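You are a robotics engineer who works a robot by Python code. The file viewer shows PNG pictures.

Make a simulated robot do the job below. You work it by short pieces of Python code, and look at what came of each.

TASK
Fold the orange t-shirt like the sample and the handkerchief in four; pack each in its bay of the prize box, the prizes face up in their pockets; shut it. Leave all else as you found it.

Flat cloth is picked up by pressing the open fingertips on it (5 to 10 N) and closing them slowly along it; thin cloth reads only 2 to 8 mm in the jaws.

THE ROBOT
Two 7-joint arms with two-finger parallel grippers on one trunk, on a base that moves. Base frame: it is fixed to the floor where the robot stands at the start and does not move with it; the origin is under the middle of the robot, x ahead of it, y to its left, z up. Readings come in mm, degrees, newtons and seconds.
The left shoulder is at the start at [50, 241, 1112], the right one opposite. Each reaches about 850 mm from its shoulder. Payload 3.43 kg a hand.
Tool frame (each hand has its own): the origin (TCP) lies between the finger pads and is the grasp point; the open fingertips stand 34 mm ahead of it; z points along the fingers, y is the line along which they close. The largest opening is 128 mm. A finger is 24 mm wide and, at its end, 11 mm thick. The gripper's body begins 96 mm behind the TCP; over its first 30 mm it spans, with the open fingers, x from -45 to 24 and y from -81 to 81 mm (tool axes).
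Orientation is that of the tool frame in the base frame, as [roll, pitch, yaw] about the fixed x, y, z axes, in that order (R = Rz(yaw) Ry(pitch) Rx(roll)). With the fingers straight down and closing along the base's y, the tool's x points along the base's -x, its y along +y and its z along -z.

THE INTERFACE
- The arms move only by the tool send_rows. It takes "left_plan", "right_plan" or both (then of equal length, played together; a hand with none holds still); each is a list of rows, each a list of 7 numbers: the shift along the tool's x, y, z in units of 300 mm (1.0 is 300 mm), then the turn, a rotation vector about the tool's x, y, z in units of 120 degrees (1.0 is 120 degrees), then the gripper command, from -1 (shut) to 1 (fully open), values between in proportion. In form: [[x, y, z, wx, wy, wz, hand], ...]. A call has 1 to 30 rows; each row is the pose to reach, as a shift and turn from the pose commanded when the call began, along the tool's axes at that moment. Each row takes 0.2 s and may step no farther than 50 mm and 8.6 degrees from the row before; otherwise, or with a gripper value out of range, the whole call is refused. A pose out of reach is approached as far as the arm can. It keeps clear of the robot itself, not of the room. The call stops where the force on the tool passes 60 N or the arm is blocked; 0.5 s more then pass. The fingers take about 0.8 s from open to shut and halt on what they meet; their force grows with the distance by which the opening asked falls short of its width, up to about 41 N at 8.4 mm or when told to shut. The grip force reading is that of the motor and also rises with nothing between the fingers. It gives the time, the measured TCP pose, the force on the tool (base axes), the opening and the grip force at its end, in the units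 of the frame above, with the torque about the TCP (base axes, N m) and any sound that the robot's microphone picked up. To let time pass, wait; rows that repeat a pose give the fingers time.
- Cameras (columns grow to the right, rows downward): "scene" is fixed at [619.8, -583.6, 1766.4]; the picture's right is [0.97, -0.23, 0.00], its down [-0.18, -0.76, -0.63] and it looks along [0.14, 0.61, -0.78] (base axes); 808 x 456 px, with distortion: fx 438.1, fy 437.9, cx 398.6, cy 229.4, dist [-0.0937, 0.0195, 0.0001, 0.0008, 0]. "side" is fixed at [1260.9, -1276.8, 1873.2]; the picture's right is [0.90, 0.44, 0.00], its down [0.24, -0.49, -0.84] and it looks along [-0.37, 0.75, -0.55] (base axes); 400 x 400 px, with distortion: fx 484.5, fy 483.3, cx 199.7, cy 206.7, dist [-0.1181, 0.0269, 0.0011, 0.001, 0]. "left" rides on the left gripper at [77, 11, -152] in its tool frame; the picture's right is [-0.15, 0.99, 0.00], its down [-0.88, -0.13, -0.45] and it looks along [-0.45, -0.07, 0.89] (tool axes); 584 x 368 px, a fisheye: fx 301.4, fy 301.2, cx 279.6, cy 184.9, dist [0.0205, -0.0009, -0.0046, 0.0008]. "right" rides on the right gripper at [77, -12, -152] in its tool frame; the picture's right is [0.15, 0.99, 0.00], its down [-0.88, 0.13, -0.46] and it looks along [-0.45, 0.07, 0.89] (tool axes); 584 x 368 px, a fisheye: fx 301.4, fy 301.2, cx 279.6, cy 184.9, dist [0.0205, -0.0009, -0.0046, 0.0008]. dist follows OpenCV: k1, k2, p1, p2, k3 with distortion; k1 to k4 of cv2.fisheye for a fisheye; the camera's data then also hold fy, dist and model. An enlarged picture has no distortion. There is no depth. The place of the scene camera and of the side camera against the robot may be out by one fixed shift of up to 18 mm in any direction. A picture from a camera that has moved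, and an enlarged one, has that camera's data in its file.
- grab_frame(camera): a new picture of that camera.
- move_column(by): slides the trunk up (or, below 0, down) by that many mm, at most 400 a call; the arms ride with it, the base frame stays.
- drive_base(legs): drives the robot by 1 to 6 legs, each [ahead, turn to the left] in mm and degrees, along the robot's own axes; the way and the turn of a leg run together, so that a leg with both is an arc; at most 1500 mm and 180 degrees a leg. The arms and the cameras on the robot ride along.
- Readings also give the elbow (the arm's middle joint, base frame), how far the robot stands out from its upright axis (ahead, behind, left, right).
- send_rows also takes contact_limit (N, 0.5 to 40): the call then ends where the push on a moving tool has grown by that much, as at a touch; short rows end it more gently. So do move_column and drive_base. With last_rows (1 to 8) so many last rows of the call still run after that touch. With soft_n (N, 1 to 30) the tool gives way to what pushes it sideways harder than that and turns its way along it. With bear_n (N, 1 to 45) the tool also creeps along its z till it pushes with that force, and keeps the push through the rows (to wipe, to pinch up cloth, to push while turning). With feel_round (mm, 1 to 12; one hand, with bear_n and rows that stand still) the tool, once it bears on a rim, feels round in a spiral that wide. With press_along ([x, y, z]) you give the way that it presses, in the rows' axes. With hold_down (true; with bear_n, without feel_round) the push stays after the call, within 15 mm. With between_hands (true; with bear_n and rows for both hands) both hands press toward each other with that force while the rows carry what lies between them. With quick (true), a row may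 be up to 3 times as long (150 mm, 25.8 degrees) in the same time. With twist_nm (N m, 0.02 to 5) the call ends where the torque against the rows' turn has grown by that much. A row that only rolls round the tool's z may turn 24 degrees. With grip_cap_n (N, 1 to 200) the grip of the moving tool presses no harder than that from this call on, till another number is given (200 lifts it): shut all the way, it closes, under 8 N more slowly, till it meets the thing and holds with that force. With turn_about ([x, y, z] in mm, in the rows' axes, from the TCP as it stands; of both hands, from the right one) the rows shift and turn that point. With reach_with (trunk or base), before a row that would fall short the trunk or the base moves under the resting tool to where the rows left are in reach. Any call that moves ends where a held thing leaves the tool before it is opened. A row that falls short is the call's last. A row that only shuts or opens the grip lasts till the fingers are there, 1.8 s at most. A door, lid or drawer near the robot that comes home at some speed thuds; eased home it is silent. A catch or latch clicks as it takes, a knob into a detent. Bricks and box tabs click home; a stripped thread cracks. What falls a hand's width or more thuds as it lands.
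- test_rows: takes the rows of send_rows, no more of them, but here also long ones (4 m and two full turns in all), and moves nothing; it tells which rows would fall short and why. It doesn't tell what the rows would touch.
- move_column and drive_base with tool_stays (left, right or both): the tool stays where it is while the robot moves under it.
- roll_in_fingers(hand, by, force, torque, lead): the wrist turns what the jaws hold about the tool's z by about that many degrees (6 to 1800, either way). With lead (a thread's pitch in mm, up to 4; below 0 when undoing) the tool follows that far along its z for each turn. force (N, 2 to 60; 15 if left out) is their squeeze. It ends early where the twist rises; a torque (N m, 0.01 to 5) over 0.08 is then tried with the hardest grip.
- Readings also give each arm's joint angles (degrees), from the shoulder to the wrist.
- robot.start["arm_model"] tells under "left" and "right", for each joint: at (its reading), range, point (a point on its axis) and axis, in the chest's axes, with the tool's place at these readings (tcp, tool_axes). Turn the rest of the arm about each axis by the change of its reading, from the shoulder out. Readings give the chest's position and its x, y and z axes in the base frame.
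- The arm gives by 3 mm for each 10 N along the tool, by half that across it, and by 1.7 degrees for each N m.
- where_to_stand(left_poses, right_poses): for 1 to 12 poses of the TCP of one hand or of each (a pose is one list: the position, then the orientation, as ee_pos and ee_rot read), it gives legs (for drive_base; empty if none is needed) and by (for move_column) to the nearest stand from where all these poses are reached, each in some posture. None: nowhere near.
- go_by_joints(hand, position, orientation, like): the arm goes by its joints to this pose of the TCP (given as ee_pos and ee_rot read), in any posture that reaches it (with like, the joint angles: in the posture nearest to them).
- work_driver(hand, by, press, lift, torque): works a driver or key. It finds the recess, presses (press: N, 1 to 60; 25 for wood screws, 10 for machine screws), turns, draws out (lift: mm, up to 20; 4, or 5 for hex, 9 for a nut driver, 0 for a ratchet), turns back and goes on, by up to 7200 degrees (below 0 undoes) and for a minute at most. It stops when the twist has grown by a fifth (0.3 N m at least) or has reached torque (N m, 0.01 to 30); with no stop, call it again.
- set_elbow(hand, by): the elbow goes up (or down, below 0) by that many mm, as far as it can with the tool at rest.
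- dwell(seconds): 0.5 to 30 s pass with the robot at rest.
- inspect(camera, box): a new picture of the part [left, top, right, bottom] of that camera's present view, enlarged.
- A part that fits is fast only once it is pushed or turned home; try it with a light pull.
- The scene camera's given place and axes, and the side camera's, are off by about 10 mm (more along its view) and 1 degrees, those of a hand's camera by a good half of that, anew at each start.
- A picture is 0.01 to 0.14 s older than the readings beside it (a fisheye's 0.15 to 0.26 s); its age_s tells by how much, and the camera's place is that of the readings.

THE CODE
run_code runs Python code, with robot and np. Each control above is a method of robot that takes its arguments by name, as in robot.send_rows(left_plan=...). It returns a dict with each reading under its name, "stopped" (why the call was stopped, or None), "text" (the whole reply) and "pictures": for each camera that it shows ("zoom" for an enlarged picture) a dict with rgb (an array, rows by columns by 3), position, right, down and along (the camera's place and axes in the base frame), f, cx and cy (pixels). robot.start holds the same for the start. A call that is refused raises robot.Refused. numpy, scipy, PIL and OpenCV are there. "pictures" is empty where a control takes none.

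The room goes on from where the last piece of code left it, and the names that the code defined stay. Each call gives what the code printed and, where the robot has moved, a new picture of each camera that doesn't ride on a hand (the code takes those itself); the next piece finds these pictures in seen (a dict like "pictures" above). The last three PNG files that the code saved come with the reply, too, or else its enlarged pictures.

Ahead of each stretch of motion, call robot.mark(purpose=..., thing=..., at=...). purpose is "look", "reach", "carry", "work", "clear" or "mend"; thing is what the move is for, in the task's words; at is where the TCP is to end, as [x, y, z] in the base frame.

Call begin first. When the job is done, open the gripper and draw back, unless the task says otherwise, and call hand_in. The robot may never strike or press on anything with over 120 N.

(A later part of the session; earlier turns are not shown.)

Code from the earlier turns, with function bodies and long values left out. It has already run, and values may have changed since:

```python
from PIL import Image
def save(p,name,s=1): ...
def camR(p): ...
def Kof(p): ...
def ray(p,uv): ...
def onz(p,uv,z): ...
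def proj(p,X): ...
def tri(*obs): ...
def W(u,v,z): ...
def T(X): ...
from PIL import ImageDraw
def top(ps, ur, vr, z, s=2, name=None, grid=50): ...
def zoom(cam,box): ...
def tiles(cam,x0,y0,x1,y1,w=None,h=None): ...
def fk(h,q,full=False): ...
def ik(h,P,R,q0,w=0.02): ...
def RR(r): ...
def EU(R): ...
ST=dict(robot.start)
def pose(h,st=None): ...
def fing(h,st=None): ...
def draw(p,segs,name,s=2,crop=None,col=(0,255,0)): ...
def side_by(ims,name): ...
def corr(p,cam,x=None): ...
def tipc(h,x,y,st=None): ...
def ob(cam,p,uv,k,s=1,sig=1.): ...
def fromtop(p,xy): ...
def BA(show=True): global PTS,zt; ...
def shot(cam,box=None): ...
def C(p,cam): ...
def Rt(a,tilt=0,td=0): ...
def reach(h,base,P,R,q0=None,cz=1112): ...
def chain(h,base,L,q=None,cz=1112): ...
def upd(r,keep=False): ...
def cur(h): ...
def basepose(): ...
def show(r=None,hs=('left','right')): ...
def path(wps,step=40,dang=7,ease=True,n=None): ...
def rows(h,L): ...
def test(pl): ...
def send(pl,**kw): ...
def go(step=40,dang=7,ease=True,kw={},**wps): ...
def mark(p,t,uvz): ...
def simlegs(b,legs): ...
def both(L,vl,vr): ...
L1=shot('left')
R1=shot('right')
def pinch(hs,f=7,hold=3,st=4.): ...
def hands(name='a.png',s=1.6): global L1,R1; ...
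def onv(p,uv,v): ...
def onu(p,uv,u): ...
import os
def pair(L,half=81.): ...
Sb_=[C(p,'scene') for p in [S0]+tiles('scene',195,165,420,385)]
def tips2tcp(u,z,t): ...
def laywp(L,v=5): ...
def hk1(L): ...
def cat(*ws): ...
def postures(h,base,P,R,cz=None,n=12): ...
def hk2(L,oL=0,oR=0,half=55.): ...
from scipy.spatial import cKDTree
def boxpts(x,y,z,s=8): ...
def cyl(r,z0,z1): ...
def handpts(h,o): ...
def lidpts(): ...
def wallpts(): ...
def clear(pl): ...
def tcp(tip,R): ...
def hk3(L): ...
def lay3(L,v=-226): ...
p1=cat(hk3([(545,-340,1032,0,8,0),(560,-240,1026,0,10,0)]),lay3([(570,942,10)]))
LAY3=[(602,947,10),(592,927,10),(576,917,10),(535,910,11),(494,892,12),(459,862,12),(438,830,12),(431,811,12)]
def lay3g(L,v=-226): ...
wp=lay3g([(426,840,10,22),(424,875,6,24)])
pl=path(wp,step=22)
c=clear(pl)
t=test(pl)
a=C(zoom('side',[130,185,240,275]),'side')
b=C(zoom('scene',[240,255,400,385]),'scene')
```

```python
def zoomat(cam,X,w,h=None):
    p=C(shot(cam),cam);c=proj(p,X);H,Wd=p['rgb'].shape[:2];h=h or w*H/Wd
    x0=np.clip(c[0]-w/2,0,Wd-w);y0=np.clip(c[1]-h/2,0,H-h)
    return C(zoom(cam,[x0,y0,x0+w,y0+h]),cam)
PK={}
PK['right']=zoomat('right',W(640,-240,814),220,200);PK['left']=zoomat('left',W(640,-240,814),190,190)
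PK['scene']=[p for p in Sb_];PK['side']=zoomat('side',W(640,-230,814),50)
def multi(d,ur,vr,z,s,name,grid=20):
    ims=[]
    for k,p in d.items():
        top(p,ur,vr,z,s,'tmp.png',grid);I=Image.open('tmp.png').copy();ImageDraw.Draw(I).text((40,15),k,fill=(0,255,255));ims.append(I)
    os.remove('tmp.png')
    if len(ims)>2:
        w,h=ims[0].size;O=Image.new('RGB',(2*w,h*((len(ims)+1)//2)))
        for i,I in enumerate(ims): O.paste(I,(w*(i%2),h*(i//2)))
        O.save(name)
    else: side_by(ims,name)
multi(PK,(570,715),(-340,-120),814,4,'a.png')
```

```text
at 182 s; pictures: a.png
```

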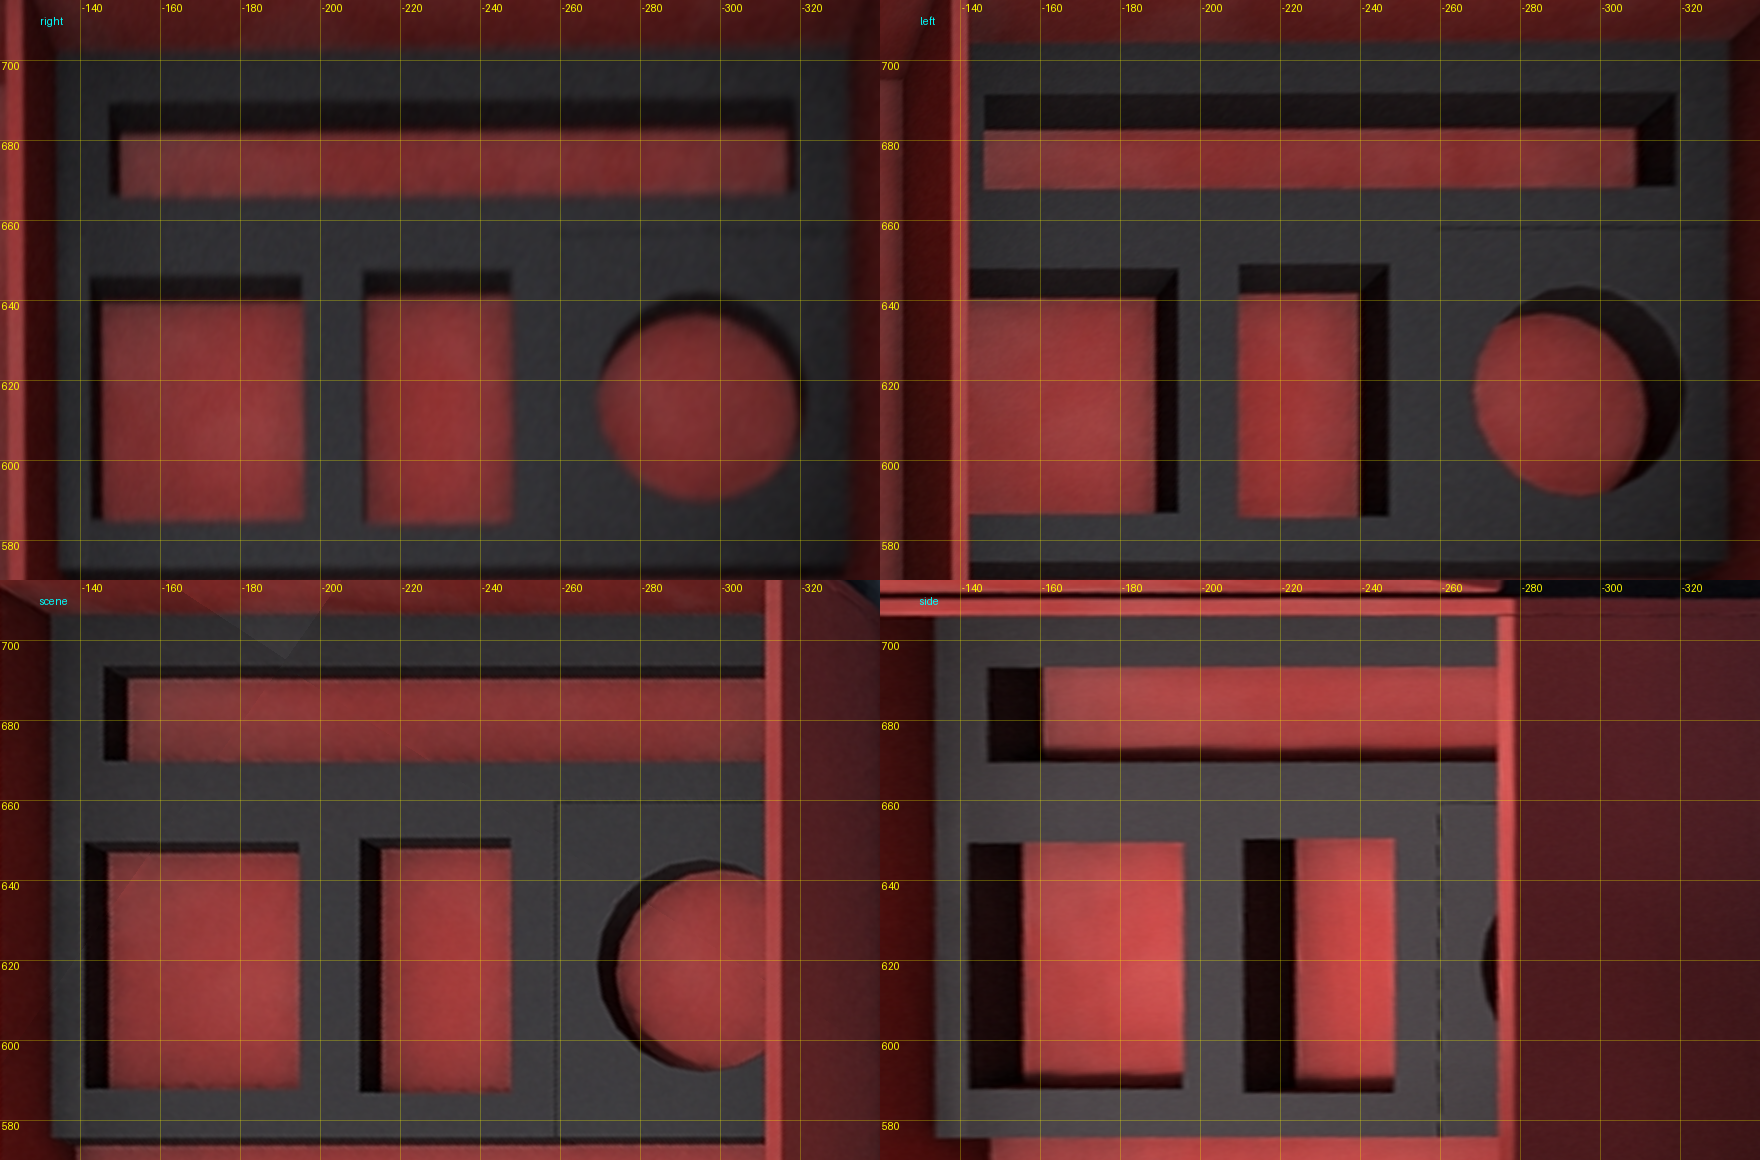

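```python
PZ={}
for n,X in dict(shogi=W(755,-567,808),robot=W(891,-581,808),medal=W(872,-388,806),fan=W(795,-390,808)).items():
    PZ[n]=dict(scene=zoomat('scene',X,64,46),side=zoomat('side',X,44))
def sheet(names,name):
    O=Image.new('RGB',(1700,660*len(names)))
    for i,n in enumerate(names):
        A=Image.fromarray(PZ[n]['scene']['rgb']);B=Image.fromarray(PZ[n]['side']['rgb'])
        O.paste(A.crop((104,0,704,455)).resize((870,660),Image.BICUBIC),(0,660*i));O.paste(B.resize((660,660),Image.BICUBIC),(900,660*i))
    O.save(name)
print(PZ['shogi']['scene']['rgb'].shape,PZ['shogi']['side']['rgb'].shape)
sheet(['shogi','robot'],'a.png');sheet(['medal','fan'],'b.png')
```

```text
(455, 808, 3) (400, 400, 3)
at 182 s; pictures: a.png, b.png
```

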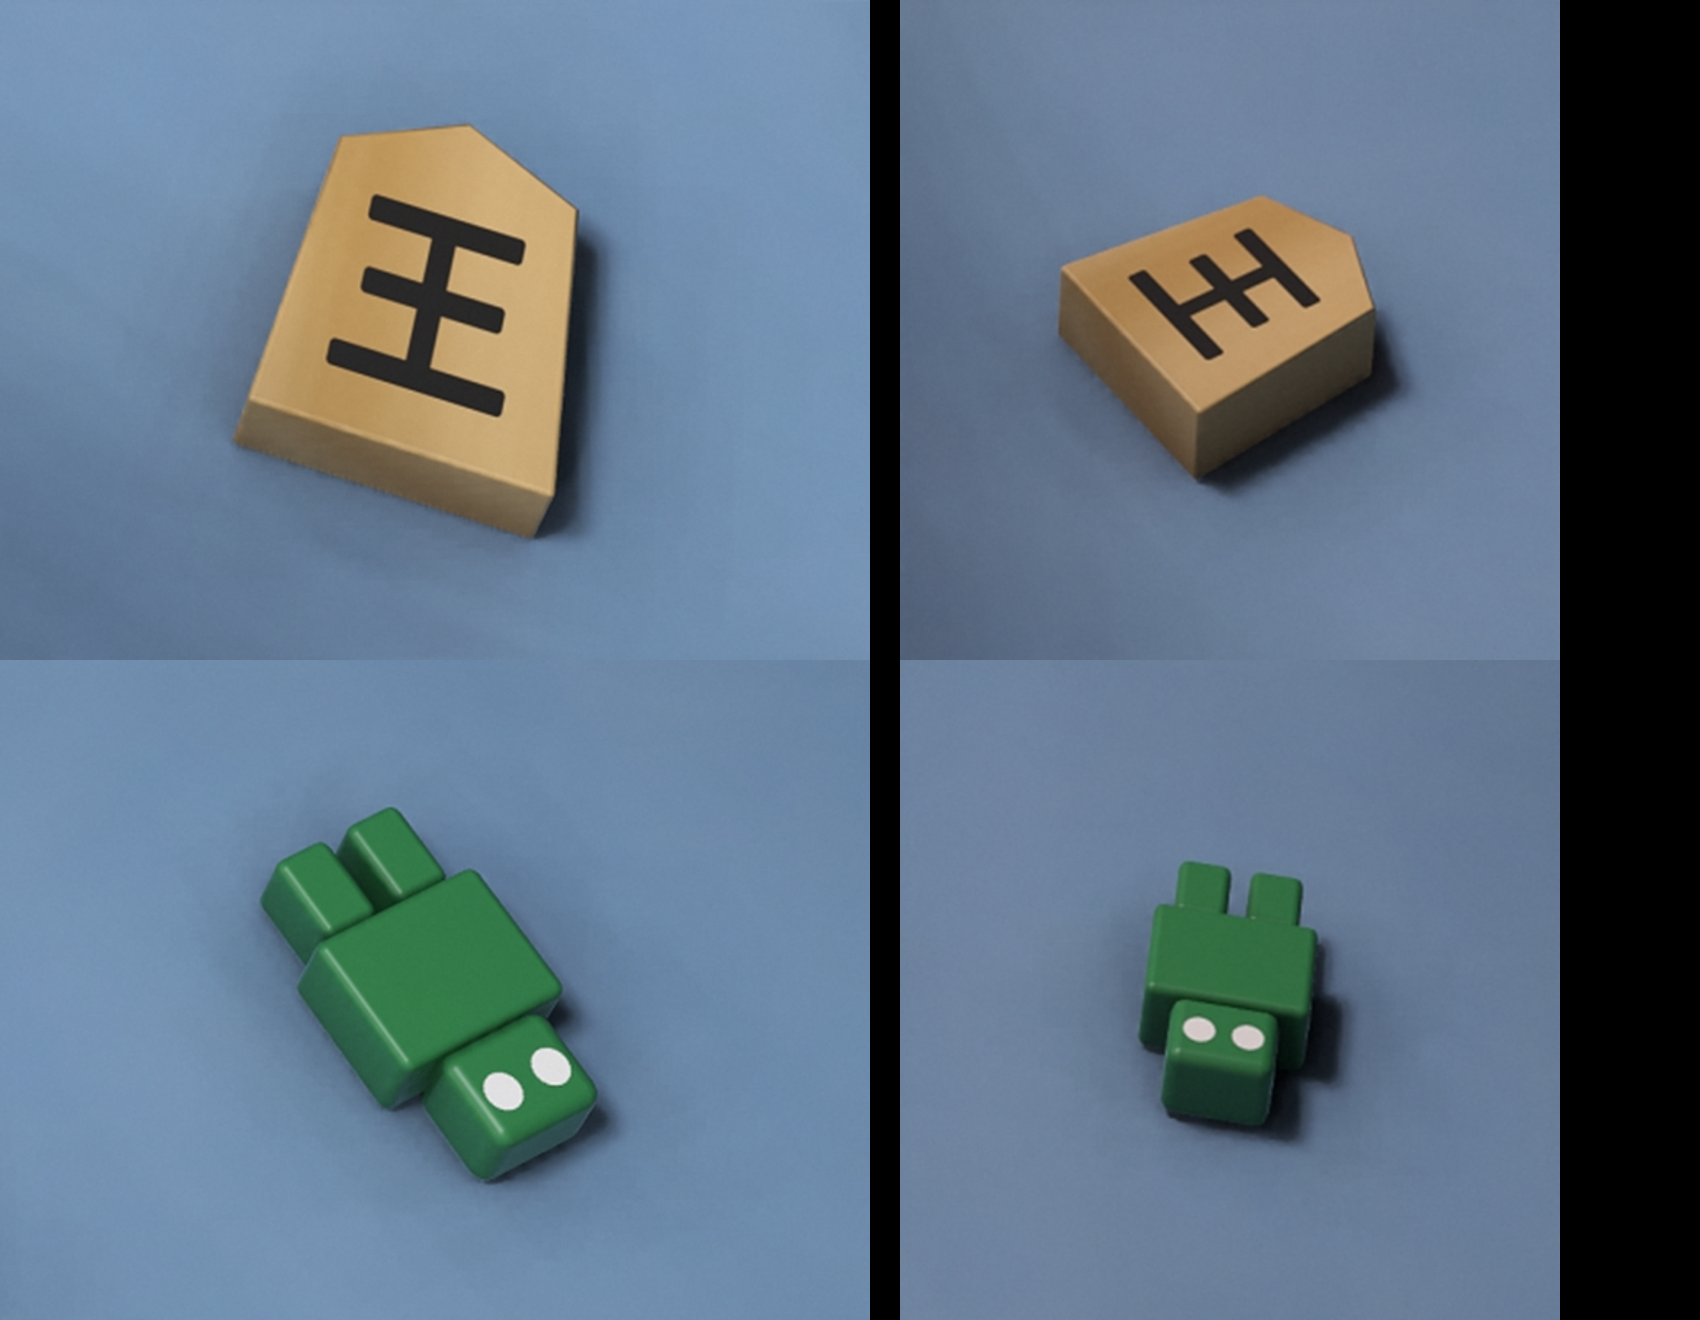

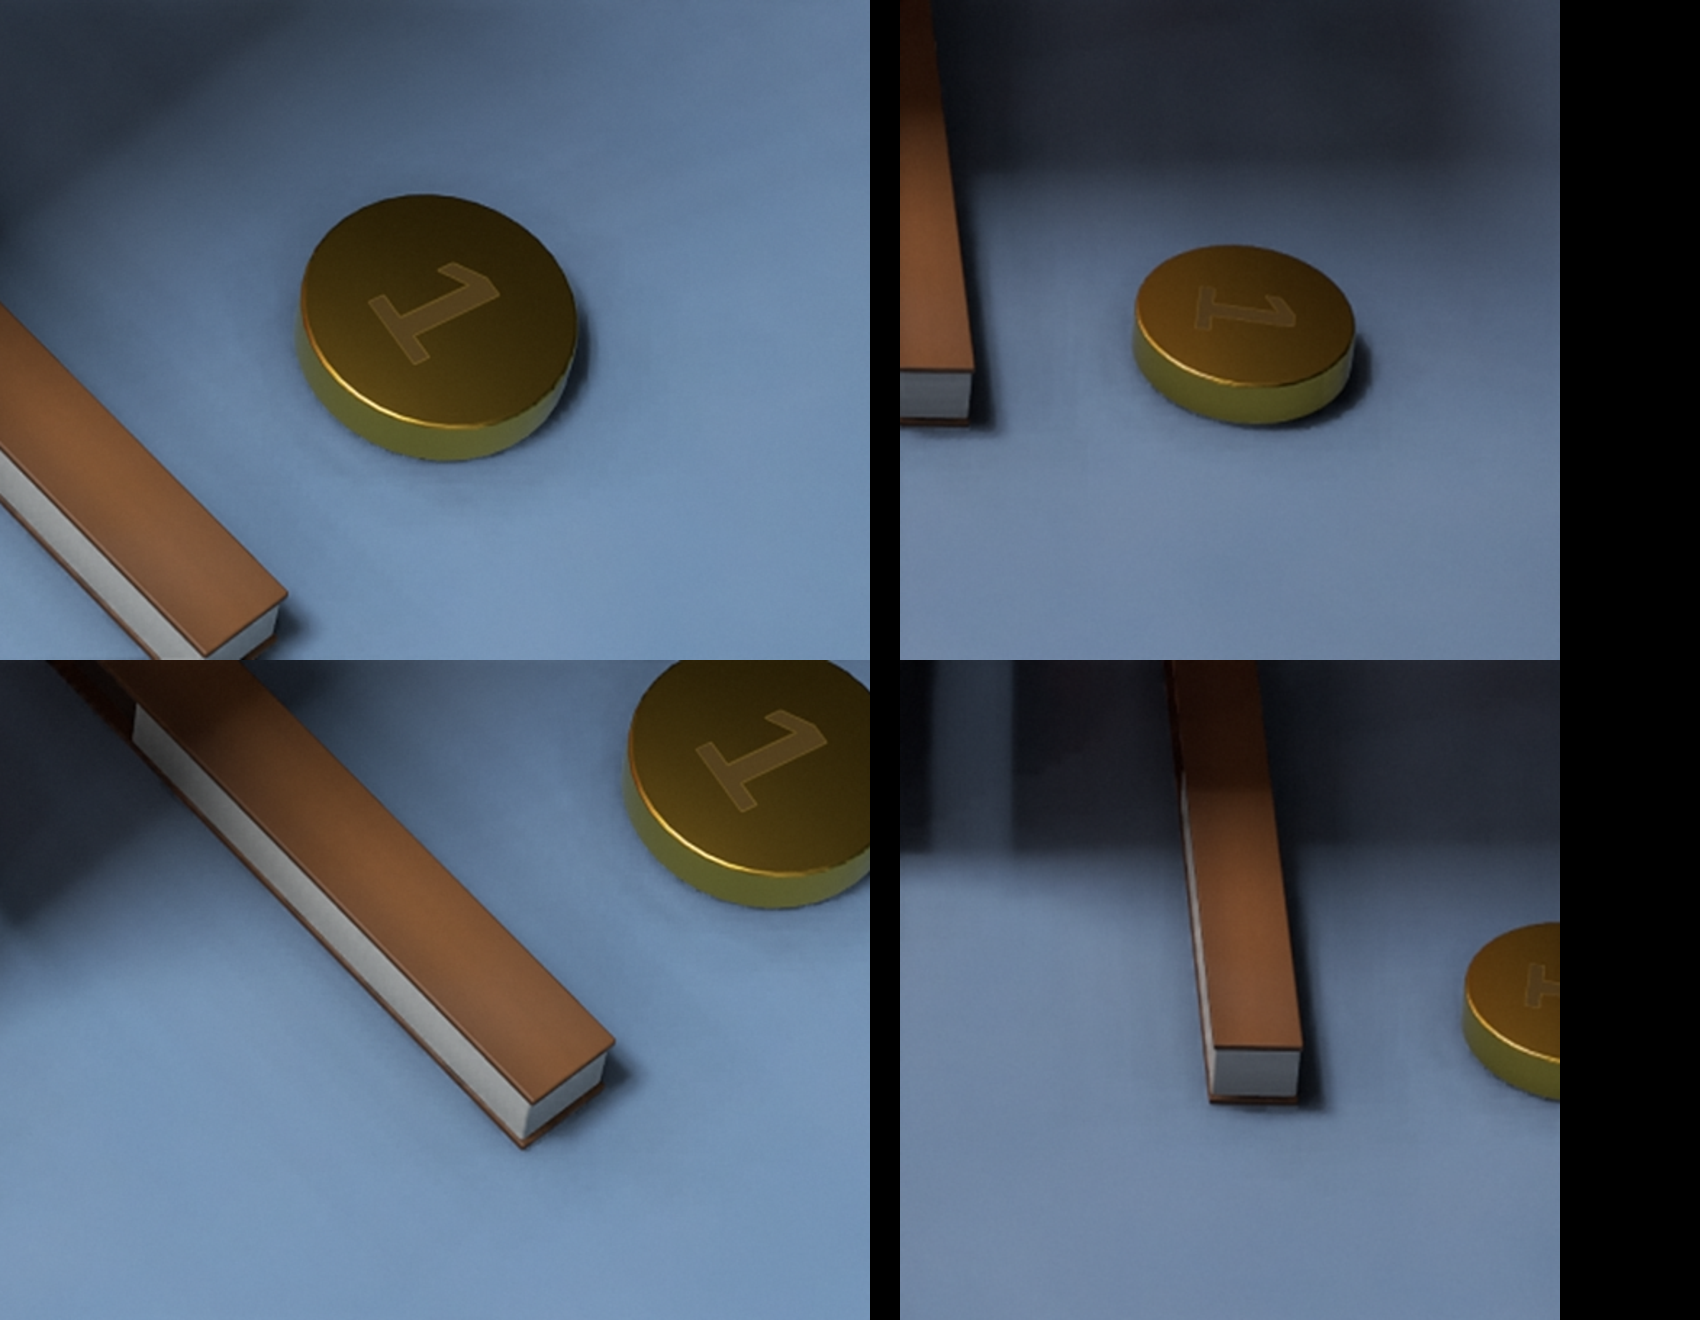

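```python
def pz(n,row,p,q):
    s=((np.array(p,float)-[0,660*row]+.5)/1.45-.5)+[104,0];d=(np.array(q,float)-[900,660*row]+.5)/1.65-.5
    X,e=tri((PZ[n]['scene'],s),(PZ[n]['side'],d));return T(X),e[0]
for k,p,q in (('base L top',(250,398),(1062,267)),('base R top',(555,492),(1198,410)),('base R bot',(533,538),(1197,480)),('sh L',(342,136),(1264,195)),('tip',(470,124),(1352,237)),('sh R',(579,209),(1375,308))): print('shogi',k,*pz('shogi',0,p,q))
for k,p,q in (('eye1',(503,1091),(1199,1029)),('eye2',(551,1066),(1248,1037)),('body a',(323,943),(1157,906)),('body b',(472,869),(1316,928)),('body c',(563,990),(1312,1006)),('body d',(408,1066),(1149,986))): print('robot',k,*pz('robot',1,p,q))
for k,p,q in (('1 foot',(415,364),(1194,328)),('1 top',(500,295),(1295,326))): print('medal',k,*pz('medal',0,p,q))
for k,p,q in (('top near',(532,1101),(1214,1047)),('top far',(615,1042),(1303,1047)),('bot near',(523,1149),(1209,1104))): print('fan',k,*pz('fan',1,p,q))
```

```text
shogi base L top [ 719.4 -559.4  819.3] 0.1
shogi base R top [ 748.2 -599.2  820.4] 0.5
shogi base R bot [ 748.7 -599.2  800. ] 0.1
shogi sh L [ 761.4 -534.8  819.4] 0.1
shogi tip [ 780.1 -545.5  819.2] 0.2
shogi sh R [ 784.5 -566.8  819.8] 0.1
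robot eye1 [ 880.6 -601.9  818.5] 0.2
robot eye2 [ 890.5 -603.5  818.6] 0.2
robot body a [ 875.1 -565.8  817.6] 0.9
robot body b [ 906.9 -570.5  817.6] 0.1
robot body c [ 903.3 -594.8  818.7] 0.8
robot body d [ 871.4 -589.5  817.4] 0.2
medal 1 foot [ 860.4 -394.3  812.8] 0.4
medal 1 top [ 882.9 -392.   812.6] 0.0
fan top near [ 790.4 -418.5  816.4] 0.4
fan top far [ 809.8 -418.   816.9] 0.0
fan bot near [ 790.3 -419.   800. ] 0.4
at 182 s; pictures: none, as the robot has not moved
```

```python
fanS=zoomat('side',W(795,-330,816),60)
ims=[]
for n,c,z in (('shogi',(755,-567),819.7),('robot',(889,-581),818),('medal',(872,-388),812.5)):
    for cam in ('scene','side'):
        top(PZ[n][cam],(c[0]-45,c[0]+45),(c[1]-45,c[1]+45),z,6,'tmp.png',10);ims.append(Image.open('tmp.png').copy())
O=Image.new('RGB',(540*3,1080))
for i,I in enumerate(ims): O.paste(I,(540*(i//2),540*(i%2)))
O.save('a.png');os.remove('tmp.png')
f2=dict(fanS);f2['rgb']=(255*(fanS['rgb']/255.)**.6).astype(np.uint8)
top(f2,(760,830),(-440,-220),816.3,6,'b.png',10)
```

```text
at 182 s; pictures: a.png, b.png
```

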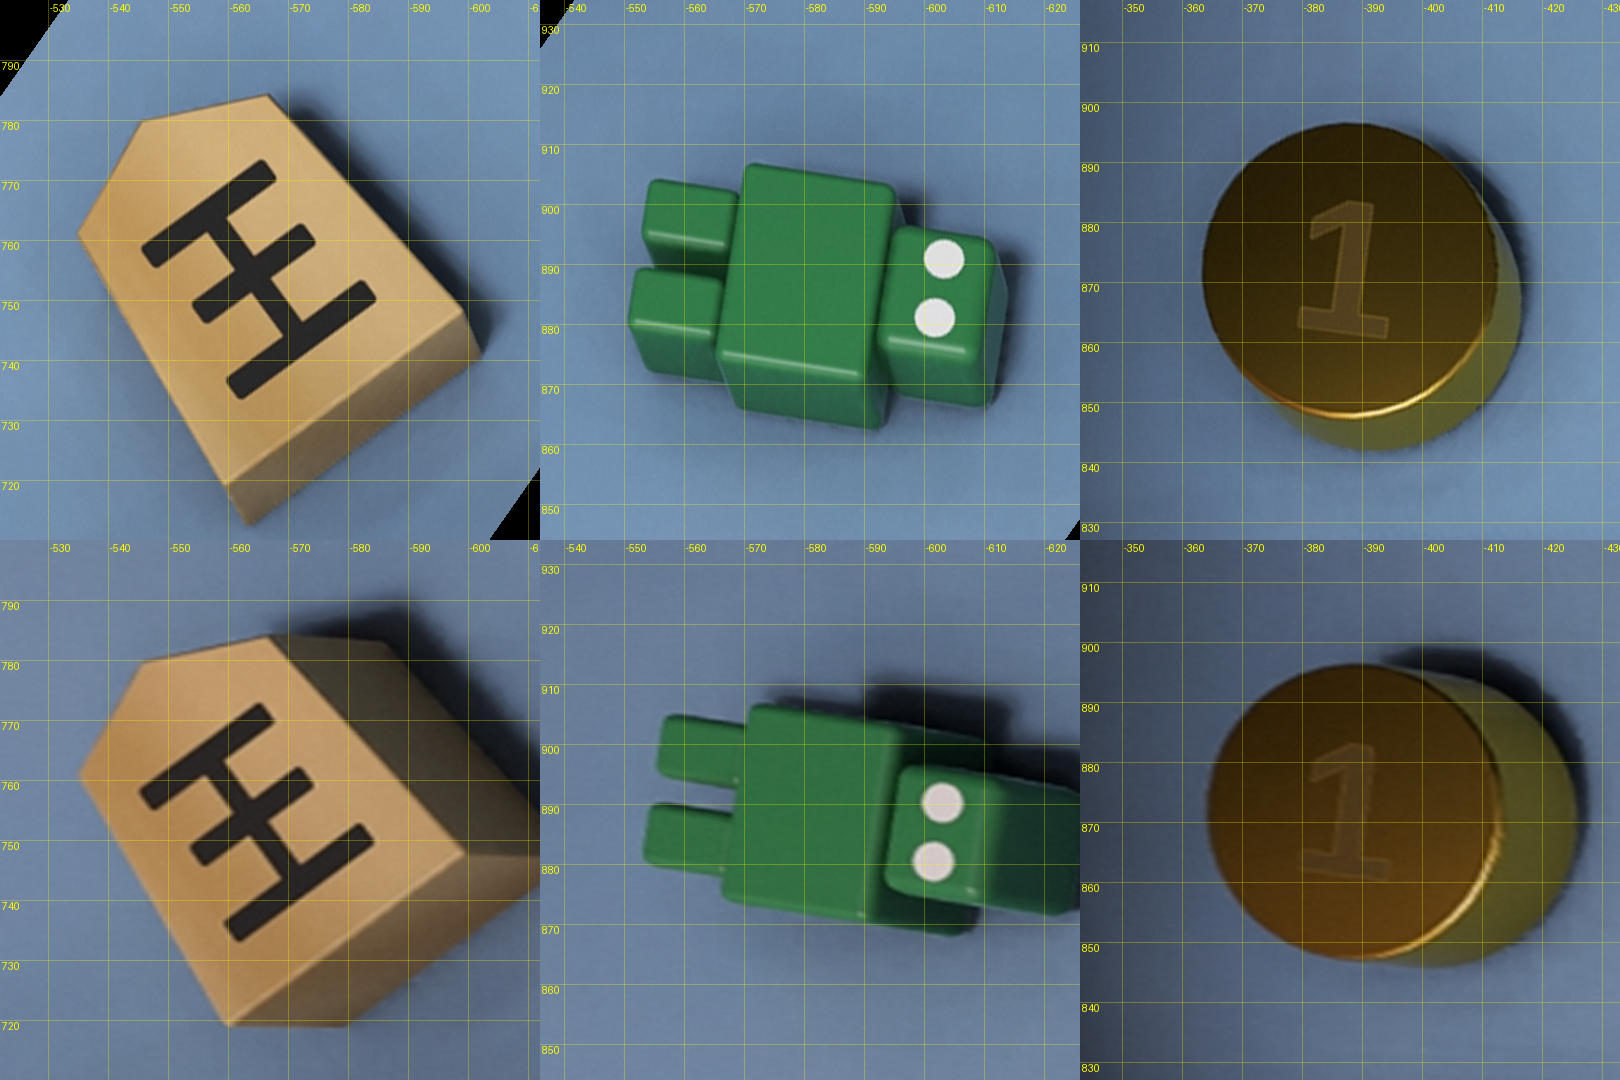

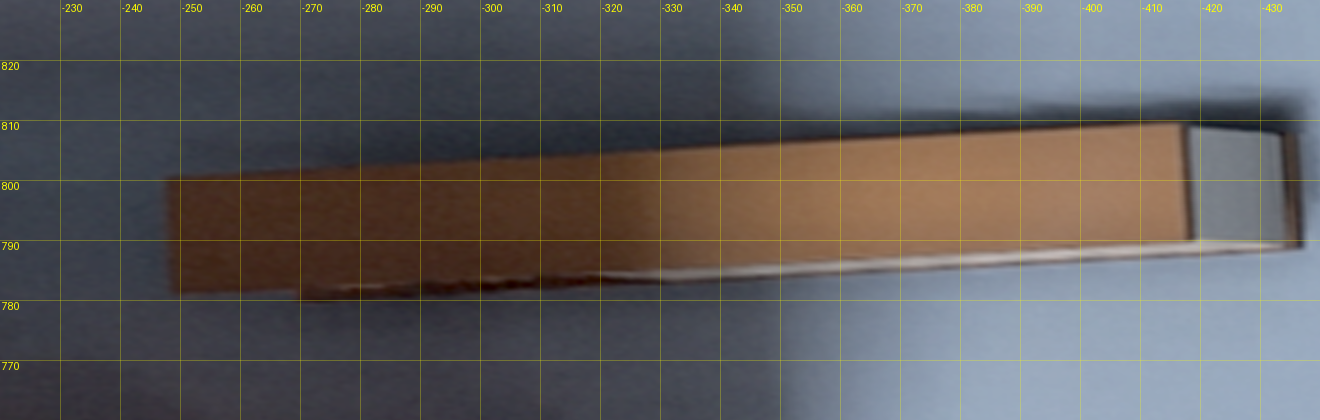

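```python
p=C(shot('right'),'right');P,R=pose('right')
for uv in ((1044-934,398),(1700-934,466)):
    d=R.T@ray(p,(np.array(uv)+.5)/1.6-.5)[0];o=R.T@(p['position']-P)
    print('x=24:',o+d*(24-o[0])/d[0],' z=-96:',o+d*(-96-o[2])/d[2])
a=zoomat('scene',W(777,-335,1181),60);b=zoomat('side',W(777,-335,1181),40)
c_=zoomat('scene',W(777,-98,1195),70);d_=zoomat('side',W(777,-98,1195),40)
e_=zoomat('scene',W(712,-335,861),60);f_=zoomat('side',W(712,-335,861),40)
O=Image.new('RGB',(1300,455*3))
for i,(x,y) in enumerate(((a,b),(c_,d_),(e_,f_))):
    O.paste(Image.fromarray(x['rgb']),(0,455*i));O.paste(Image.fromarray(y['rgb']),(850,455*i))
O.save('a.png')
```

```text
x=24: [ 24.  -60.8 -97.6]  z=-96: [ 22.3 -62.3 -96. ]
x=24: [ 24.   61.4 -97.1]  z=-96: [ 22.9  62.8 -96. ]
at 182 s; pictures: a.png
```

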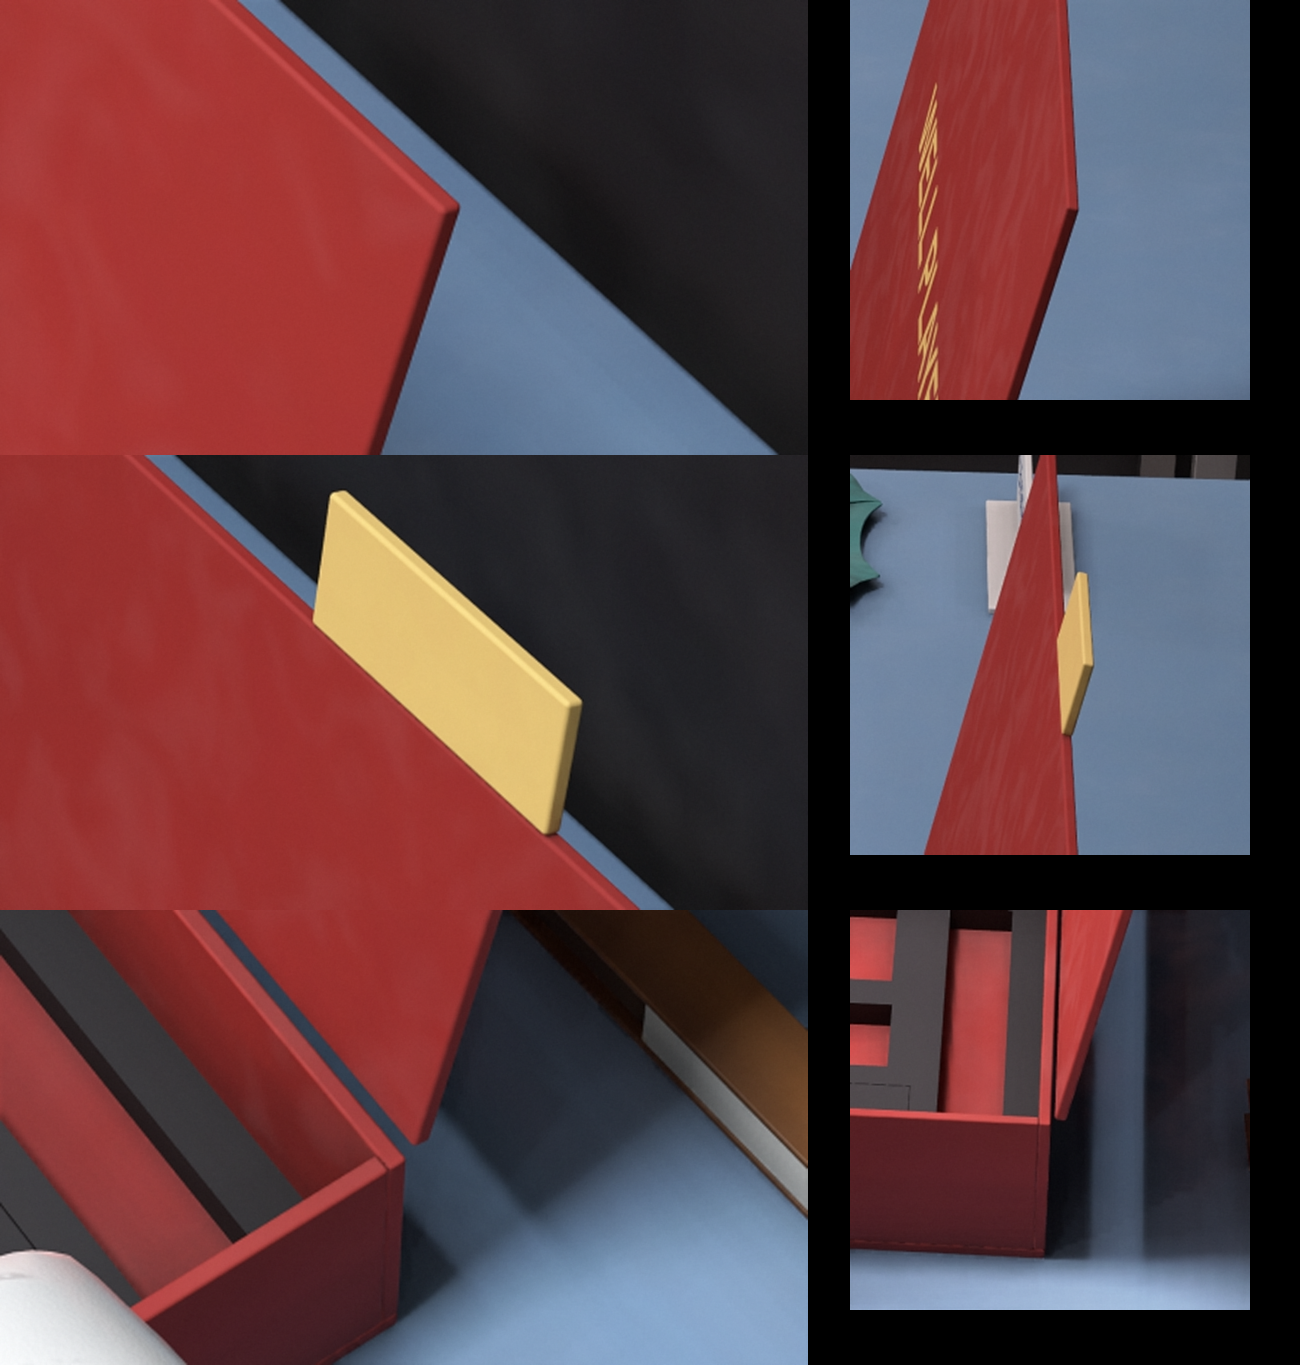

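```python
for n,(p,q),u1,u2 in (('top inner',(a,b),(445,210),(1069,208)),('top outer',(a,b),(459,205),(1078,209)),('tab top R inner',(c_,d_),(570,706),(1085,665)),('tab top R outer',(c_,d_),(582,700),(1093,665)),('tab top L inner',(c_,d_),(331,494),(1079,573)),('tab bot R inner',(c_,d_),(548,835),(1063,735)),('low inner',(e_,f_),(415,1145),(1056,1119)),('box corner top',(e_,f_),(404,1160),(1050,1124)),('box corner bot',(e_,f_),(396,1320),(1044,1256))):
    X,e=tri((p,(u1[0],u1[1]%455)),(q,(u2[0]-850,u2[1]%455)));print(n,T(X),e[0])
print(ST['trunk travel left (down, up)'])
```

```text
top inner [ 781.1 -335.8 1182.7] 0.7
top outer [ 783.8 -335.8 1182.3] 0.6
tab top R inner [ 786.5 -136.8 1210. ] 0.7
tab top R outer [ 789.2 -136.7 1210.1] 0.7
tab top L inner [ 786.3  -57.3 1210. ] 0.6
tab bot R inner [ 780.7 -137.4 1184. ] 0.7
low inner [ 712.6 -336.2  861.3] 0.2
box corner top [ 710.3 -336.2  858.8] 0.1
box corner bot [ 710.4 -336.3  800.5] 0.0
[-386.0, 15.0]
at 182 s; pictures: none, as the robot has not moved
```

```python
LID0=np.array([712.5,861.]);LID1=np.array([781,1183.]);LT=cKDTree(lidpts())
def handpts(h,o):
    cy=11 if h=='left' else -12
    w=max(65,o/2+18)
    P=[boxpts((-25,25),(-w,w),(-140,-96),6),boxpts((-46,-24),(-20,20),(-138,-96)),cyl(36,-195,-140),cyl(48,-280,-200),boxpts((66,97),(cy-17,cy+17),(-190,-148)),boxpts((30,70),(-10,10),(-190,-165))]
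    for s in (1,-1):
        P.append(boxpts((-12,12),tuple(sorted((s*o/2,s*(o/2+11)))),(0,34),5));P.append(boxpts((-13,13),tuple(sorted((s*o/2,s*(o/2+18)))),(-96,0),5))
    return np.vstack(P)
def rgo(wps,step=40,dang=7,minc=6,**kw):
    pl=path(dict(right=wps),step,dang);c=clear(pl);t=test(pl)
    if min(c)>minc and 'every row' in t['text']:
        r=send(pl,**kw);show(r,['right']);return r
    print('NOT RUN')
SH=np.array([756.9,-562.4])
mark('reach','shogi piece',(*SH,885))
r=rgo([((620,-490,935),Rt(110),66),((*SH,885),Rt(126.2),74)])
if r:
    r=upd(robot.drive_base(legs=[[34,35]],tool_stays='right'));show(r)
    hands()
```

```text
clear hands 95 (row 0), lid 130 (row 7), walls 51 (row 1)
13 rows: every row is in reach
right uvz [ 758.2 -562.1  885.8] F [ 0.1  0.1 -0.9] open 75.1 gf 0.0 q [  86.   25. -104.   49.  -82.   76.  -88.]
t 185.2 base [  97.  -469.4   14.3] chest z 1214.5
right joints allow a turn about the tool's z of: [260.0, -80.0]
left uvz [168.2  18.8 941.8] F [-1.5 -0.5 -0.9] open 29.0 gf 0.1 q [ 81.  68. -87. 117. -89.  82. 110.]
right uvz [ 758.1 -559.5  886. ] F [ 0.8  1.5 -0.5] open 75.1 gf 0.0 q [  90.   96. -107.  100.  -93.   73.  -73.]
t 191.1 base [ 127.8 -449.7   49.8] chest z 1215.6
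at 191 s; pictures: scene, side, a.png
```

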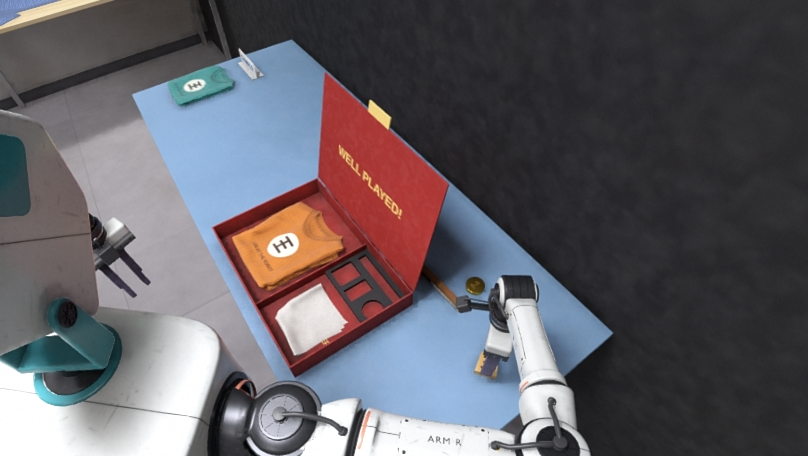

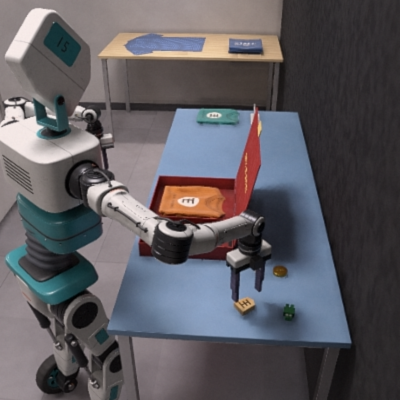

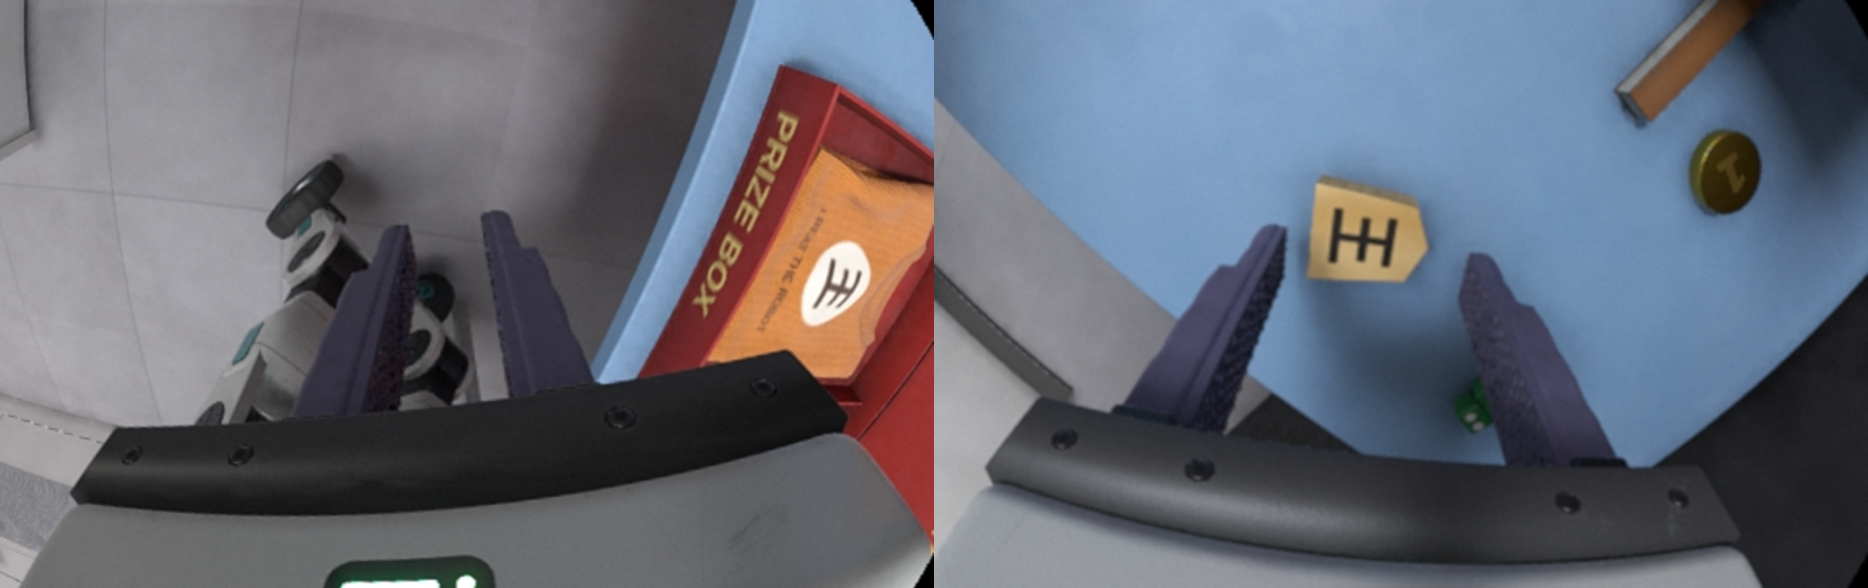

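```python
Rz1=zoomat('right',W(*SH,820),130,130)
multi(dict(right=Rz1,scene=PZ['shogi']['scene']),(710,800),(-612,-522),819.7,8,'a.png',10)
Da=zoomat('side',pose('right')[0],50);Sa=zoomat('scene',pose('right')[0],80)
side_by([draw(Da,fing('right'),None,2),draw(Sa,fing('right'),None,1.4)],'b.png')
print(EU(pose('right')[1]),EU(Rt(126.2)))
```

```text
[179.5   0.  147.8] [180.    0.  147.7]
at 191 s; pictures: a.png, b.png
```

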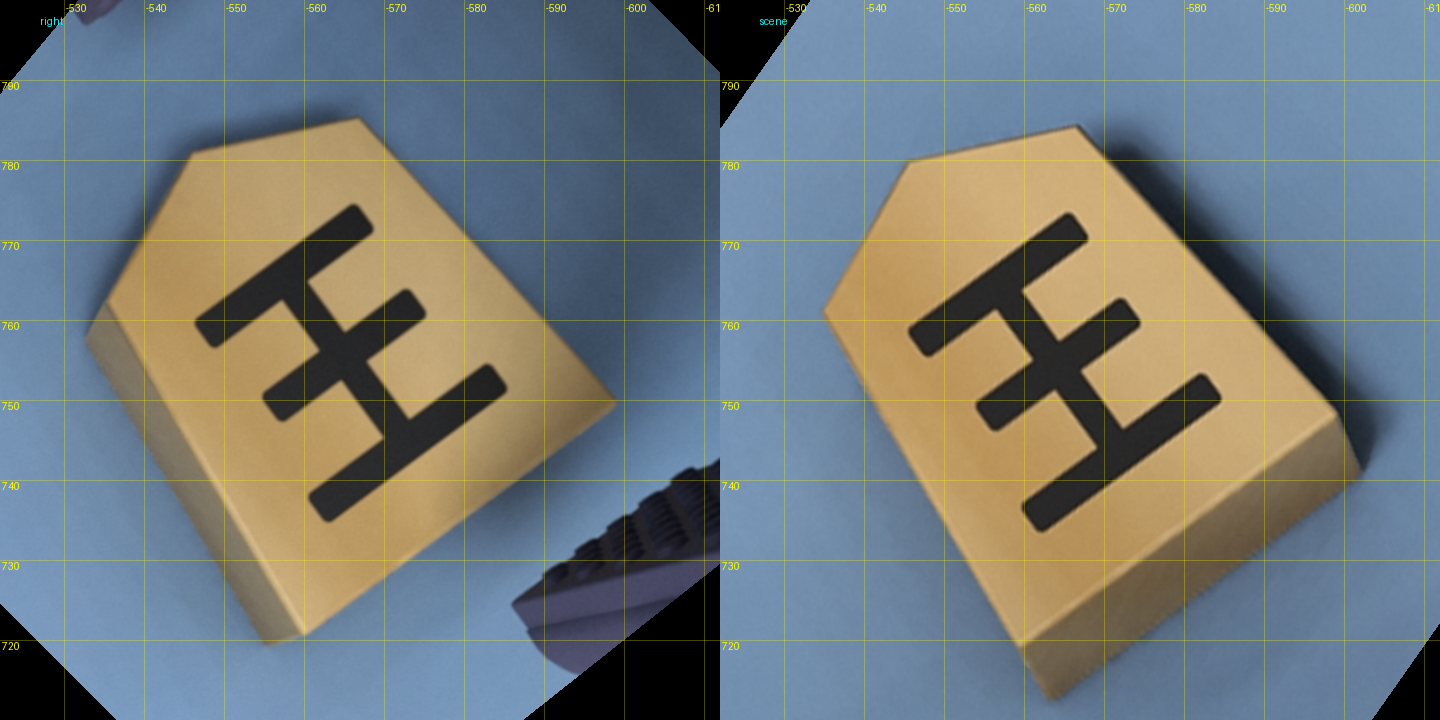

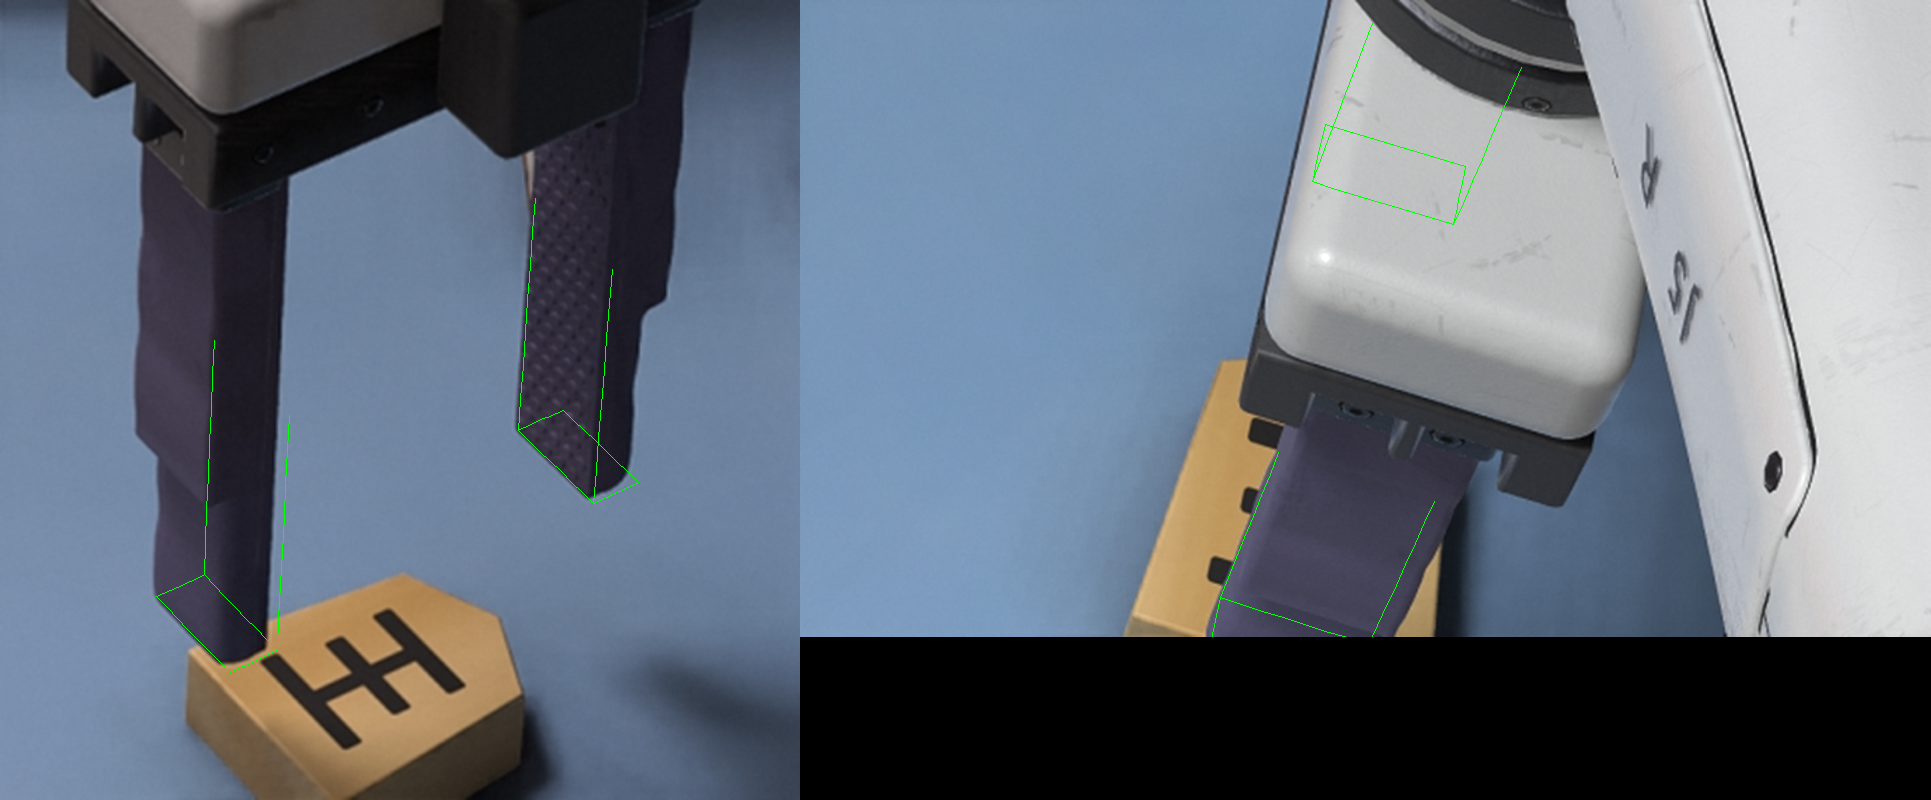

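```python
def ang(h='right'):
    R=pose(h)[1];x=T(R[:,0]);z=T(R[:,2]);return 'a %.2f lean u %.2f v %.2f'%(np.degrees(np.arctan2(x[1],x[0])),np.degrees(np.arcsin(z[0])),np.degrees(np.arcsin(z[1])))
def grip(g,h='right',**kw):
    r=send({h:[(*cur(h),g)]},**kw);show(r,[h]);return r
def tip(h='right'):
    P,R=pose(h);return T(P+R@[0,0,34])
SH=np.array([757.5,-562.7])
r=rgo([((*SH,865),Rt(126.2),72),((*SH,845.5),Rt(126.2),72)],step=14)
print(tip(),ang())
if abs(tip()[2]-811.5)<2 and np.linalg.norm(tip()[:2]-SH)<3:
    grip(0,grip_cap_n=18);print(tip(),ang())
Rz1=zoomat('right',W(*SH,820),150,150)
top(Rz1,(710,800),(-612,-522),819.7,8,'a.png',10)
```

```text
clear hands 690 (row 0), lid 149 (row 4), walls 197 (row 4)
5 rows: every row is in reach
right uvz [ 757.3 -561.2  853.1] F [ 0.1 -1.7 17.7] open 72.2 gf 0.3 q [  86.   93. -110.   96.  -93.   67.  -73.]
t 192.4 base [ 127.8 -449.7   49.8] chest z 1215.9
right joints allow a turn about the tool's z of: [240.0, -100.0]
[ 757.1 -561.7  819.1] a 126.30 lean u -0.35 v -0.88
at 192 s; pictures: scene, side, a.png
```

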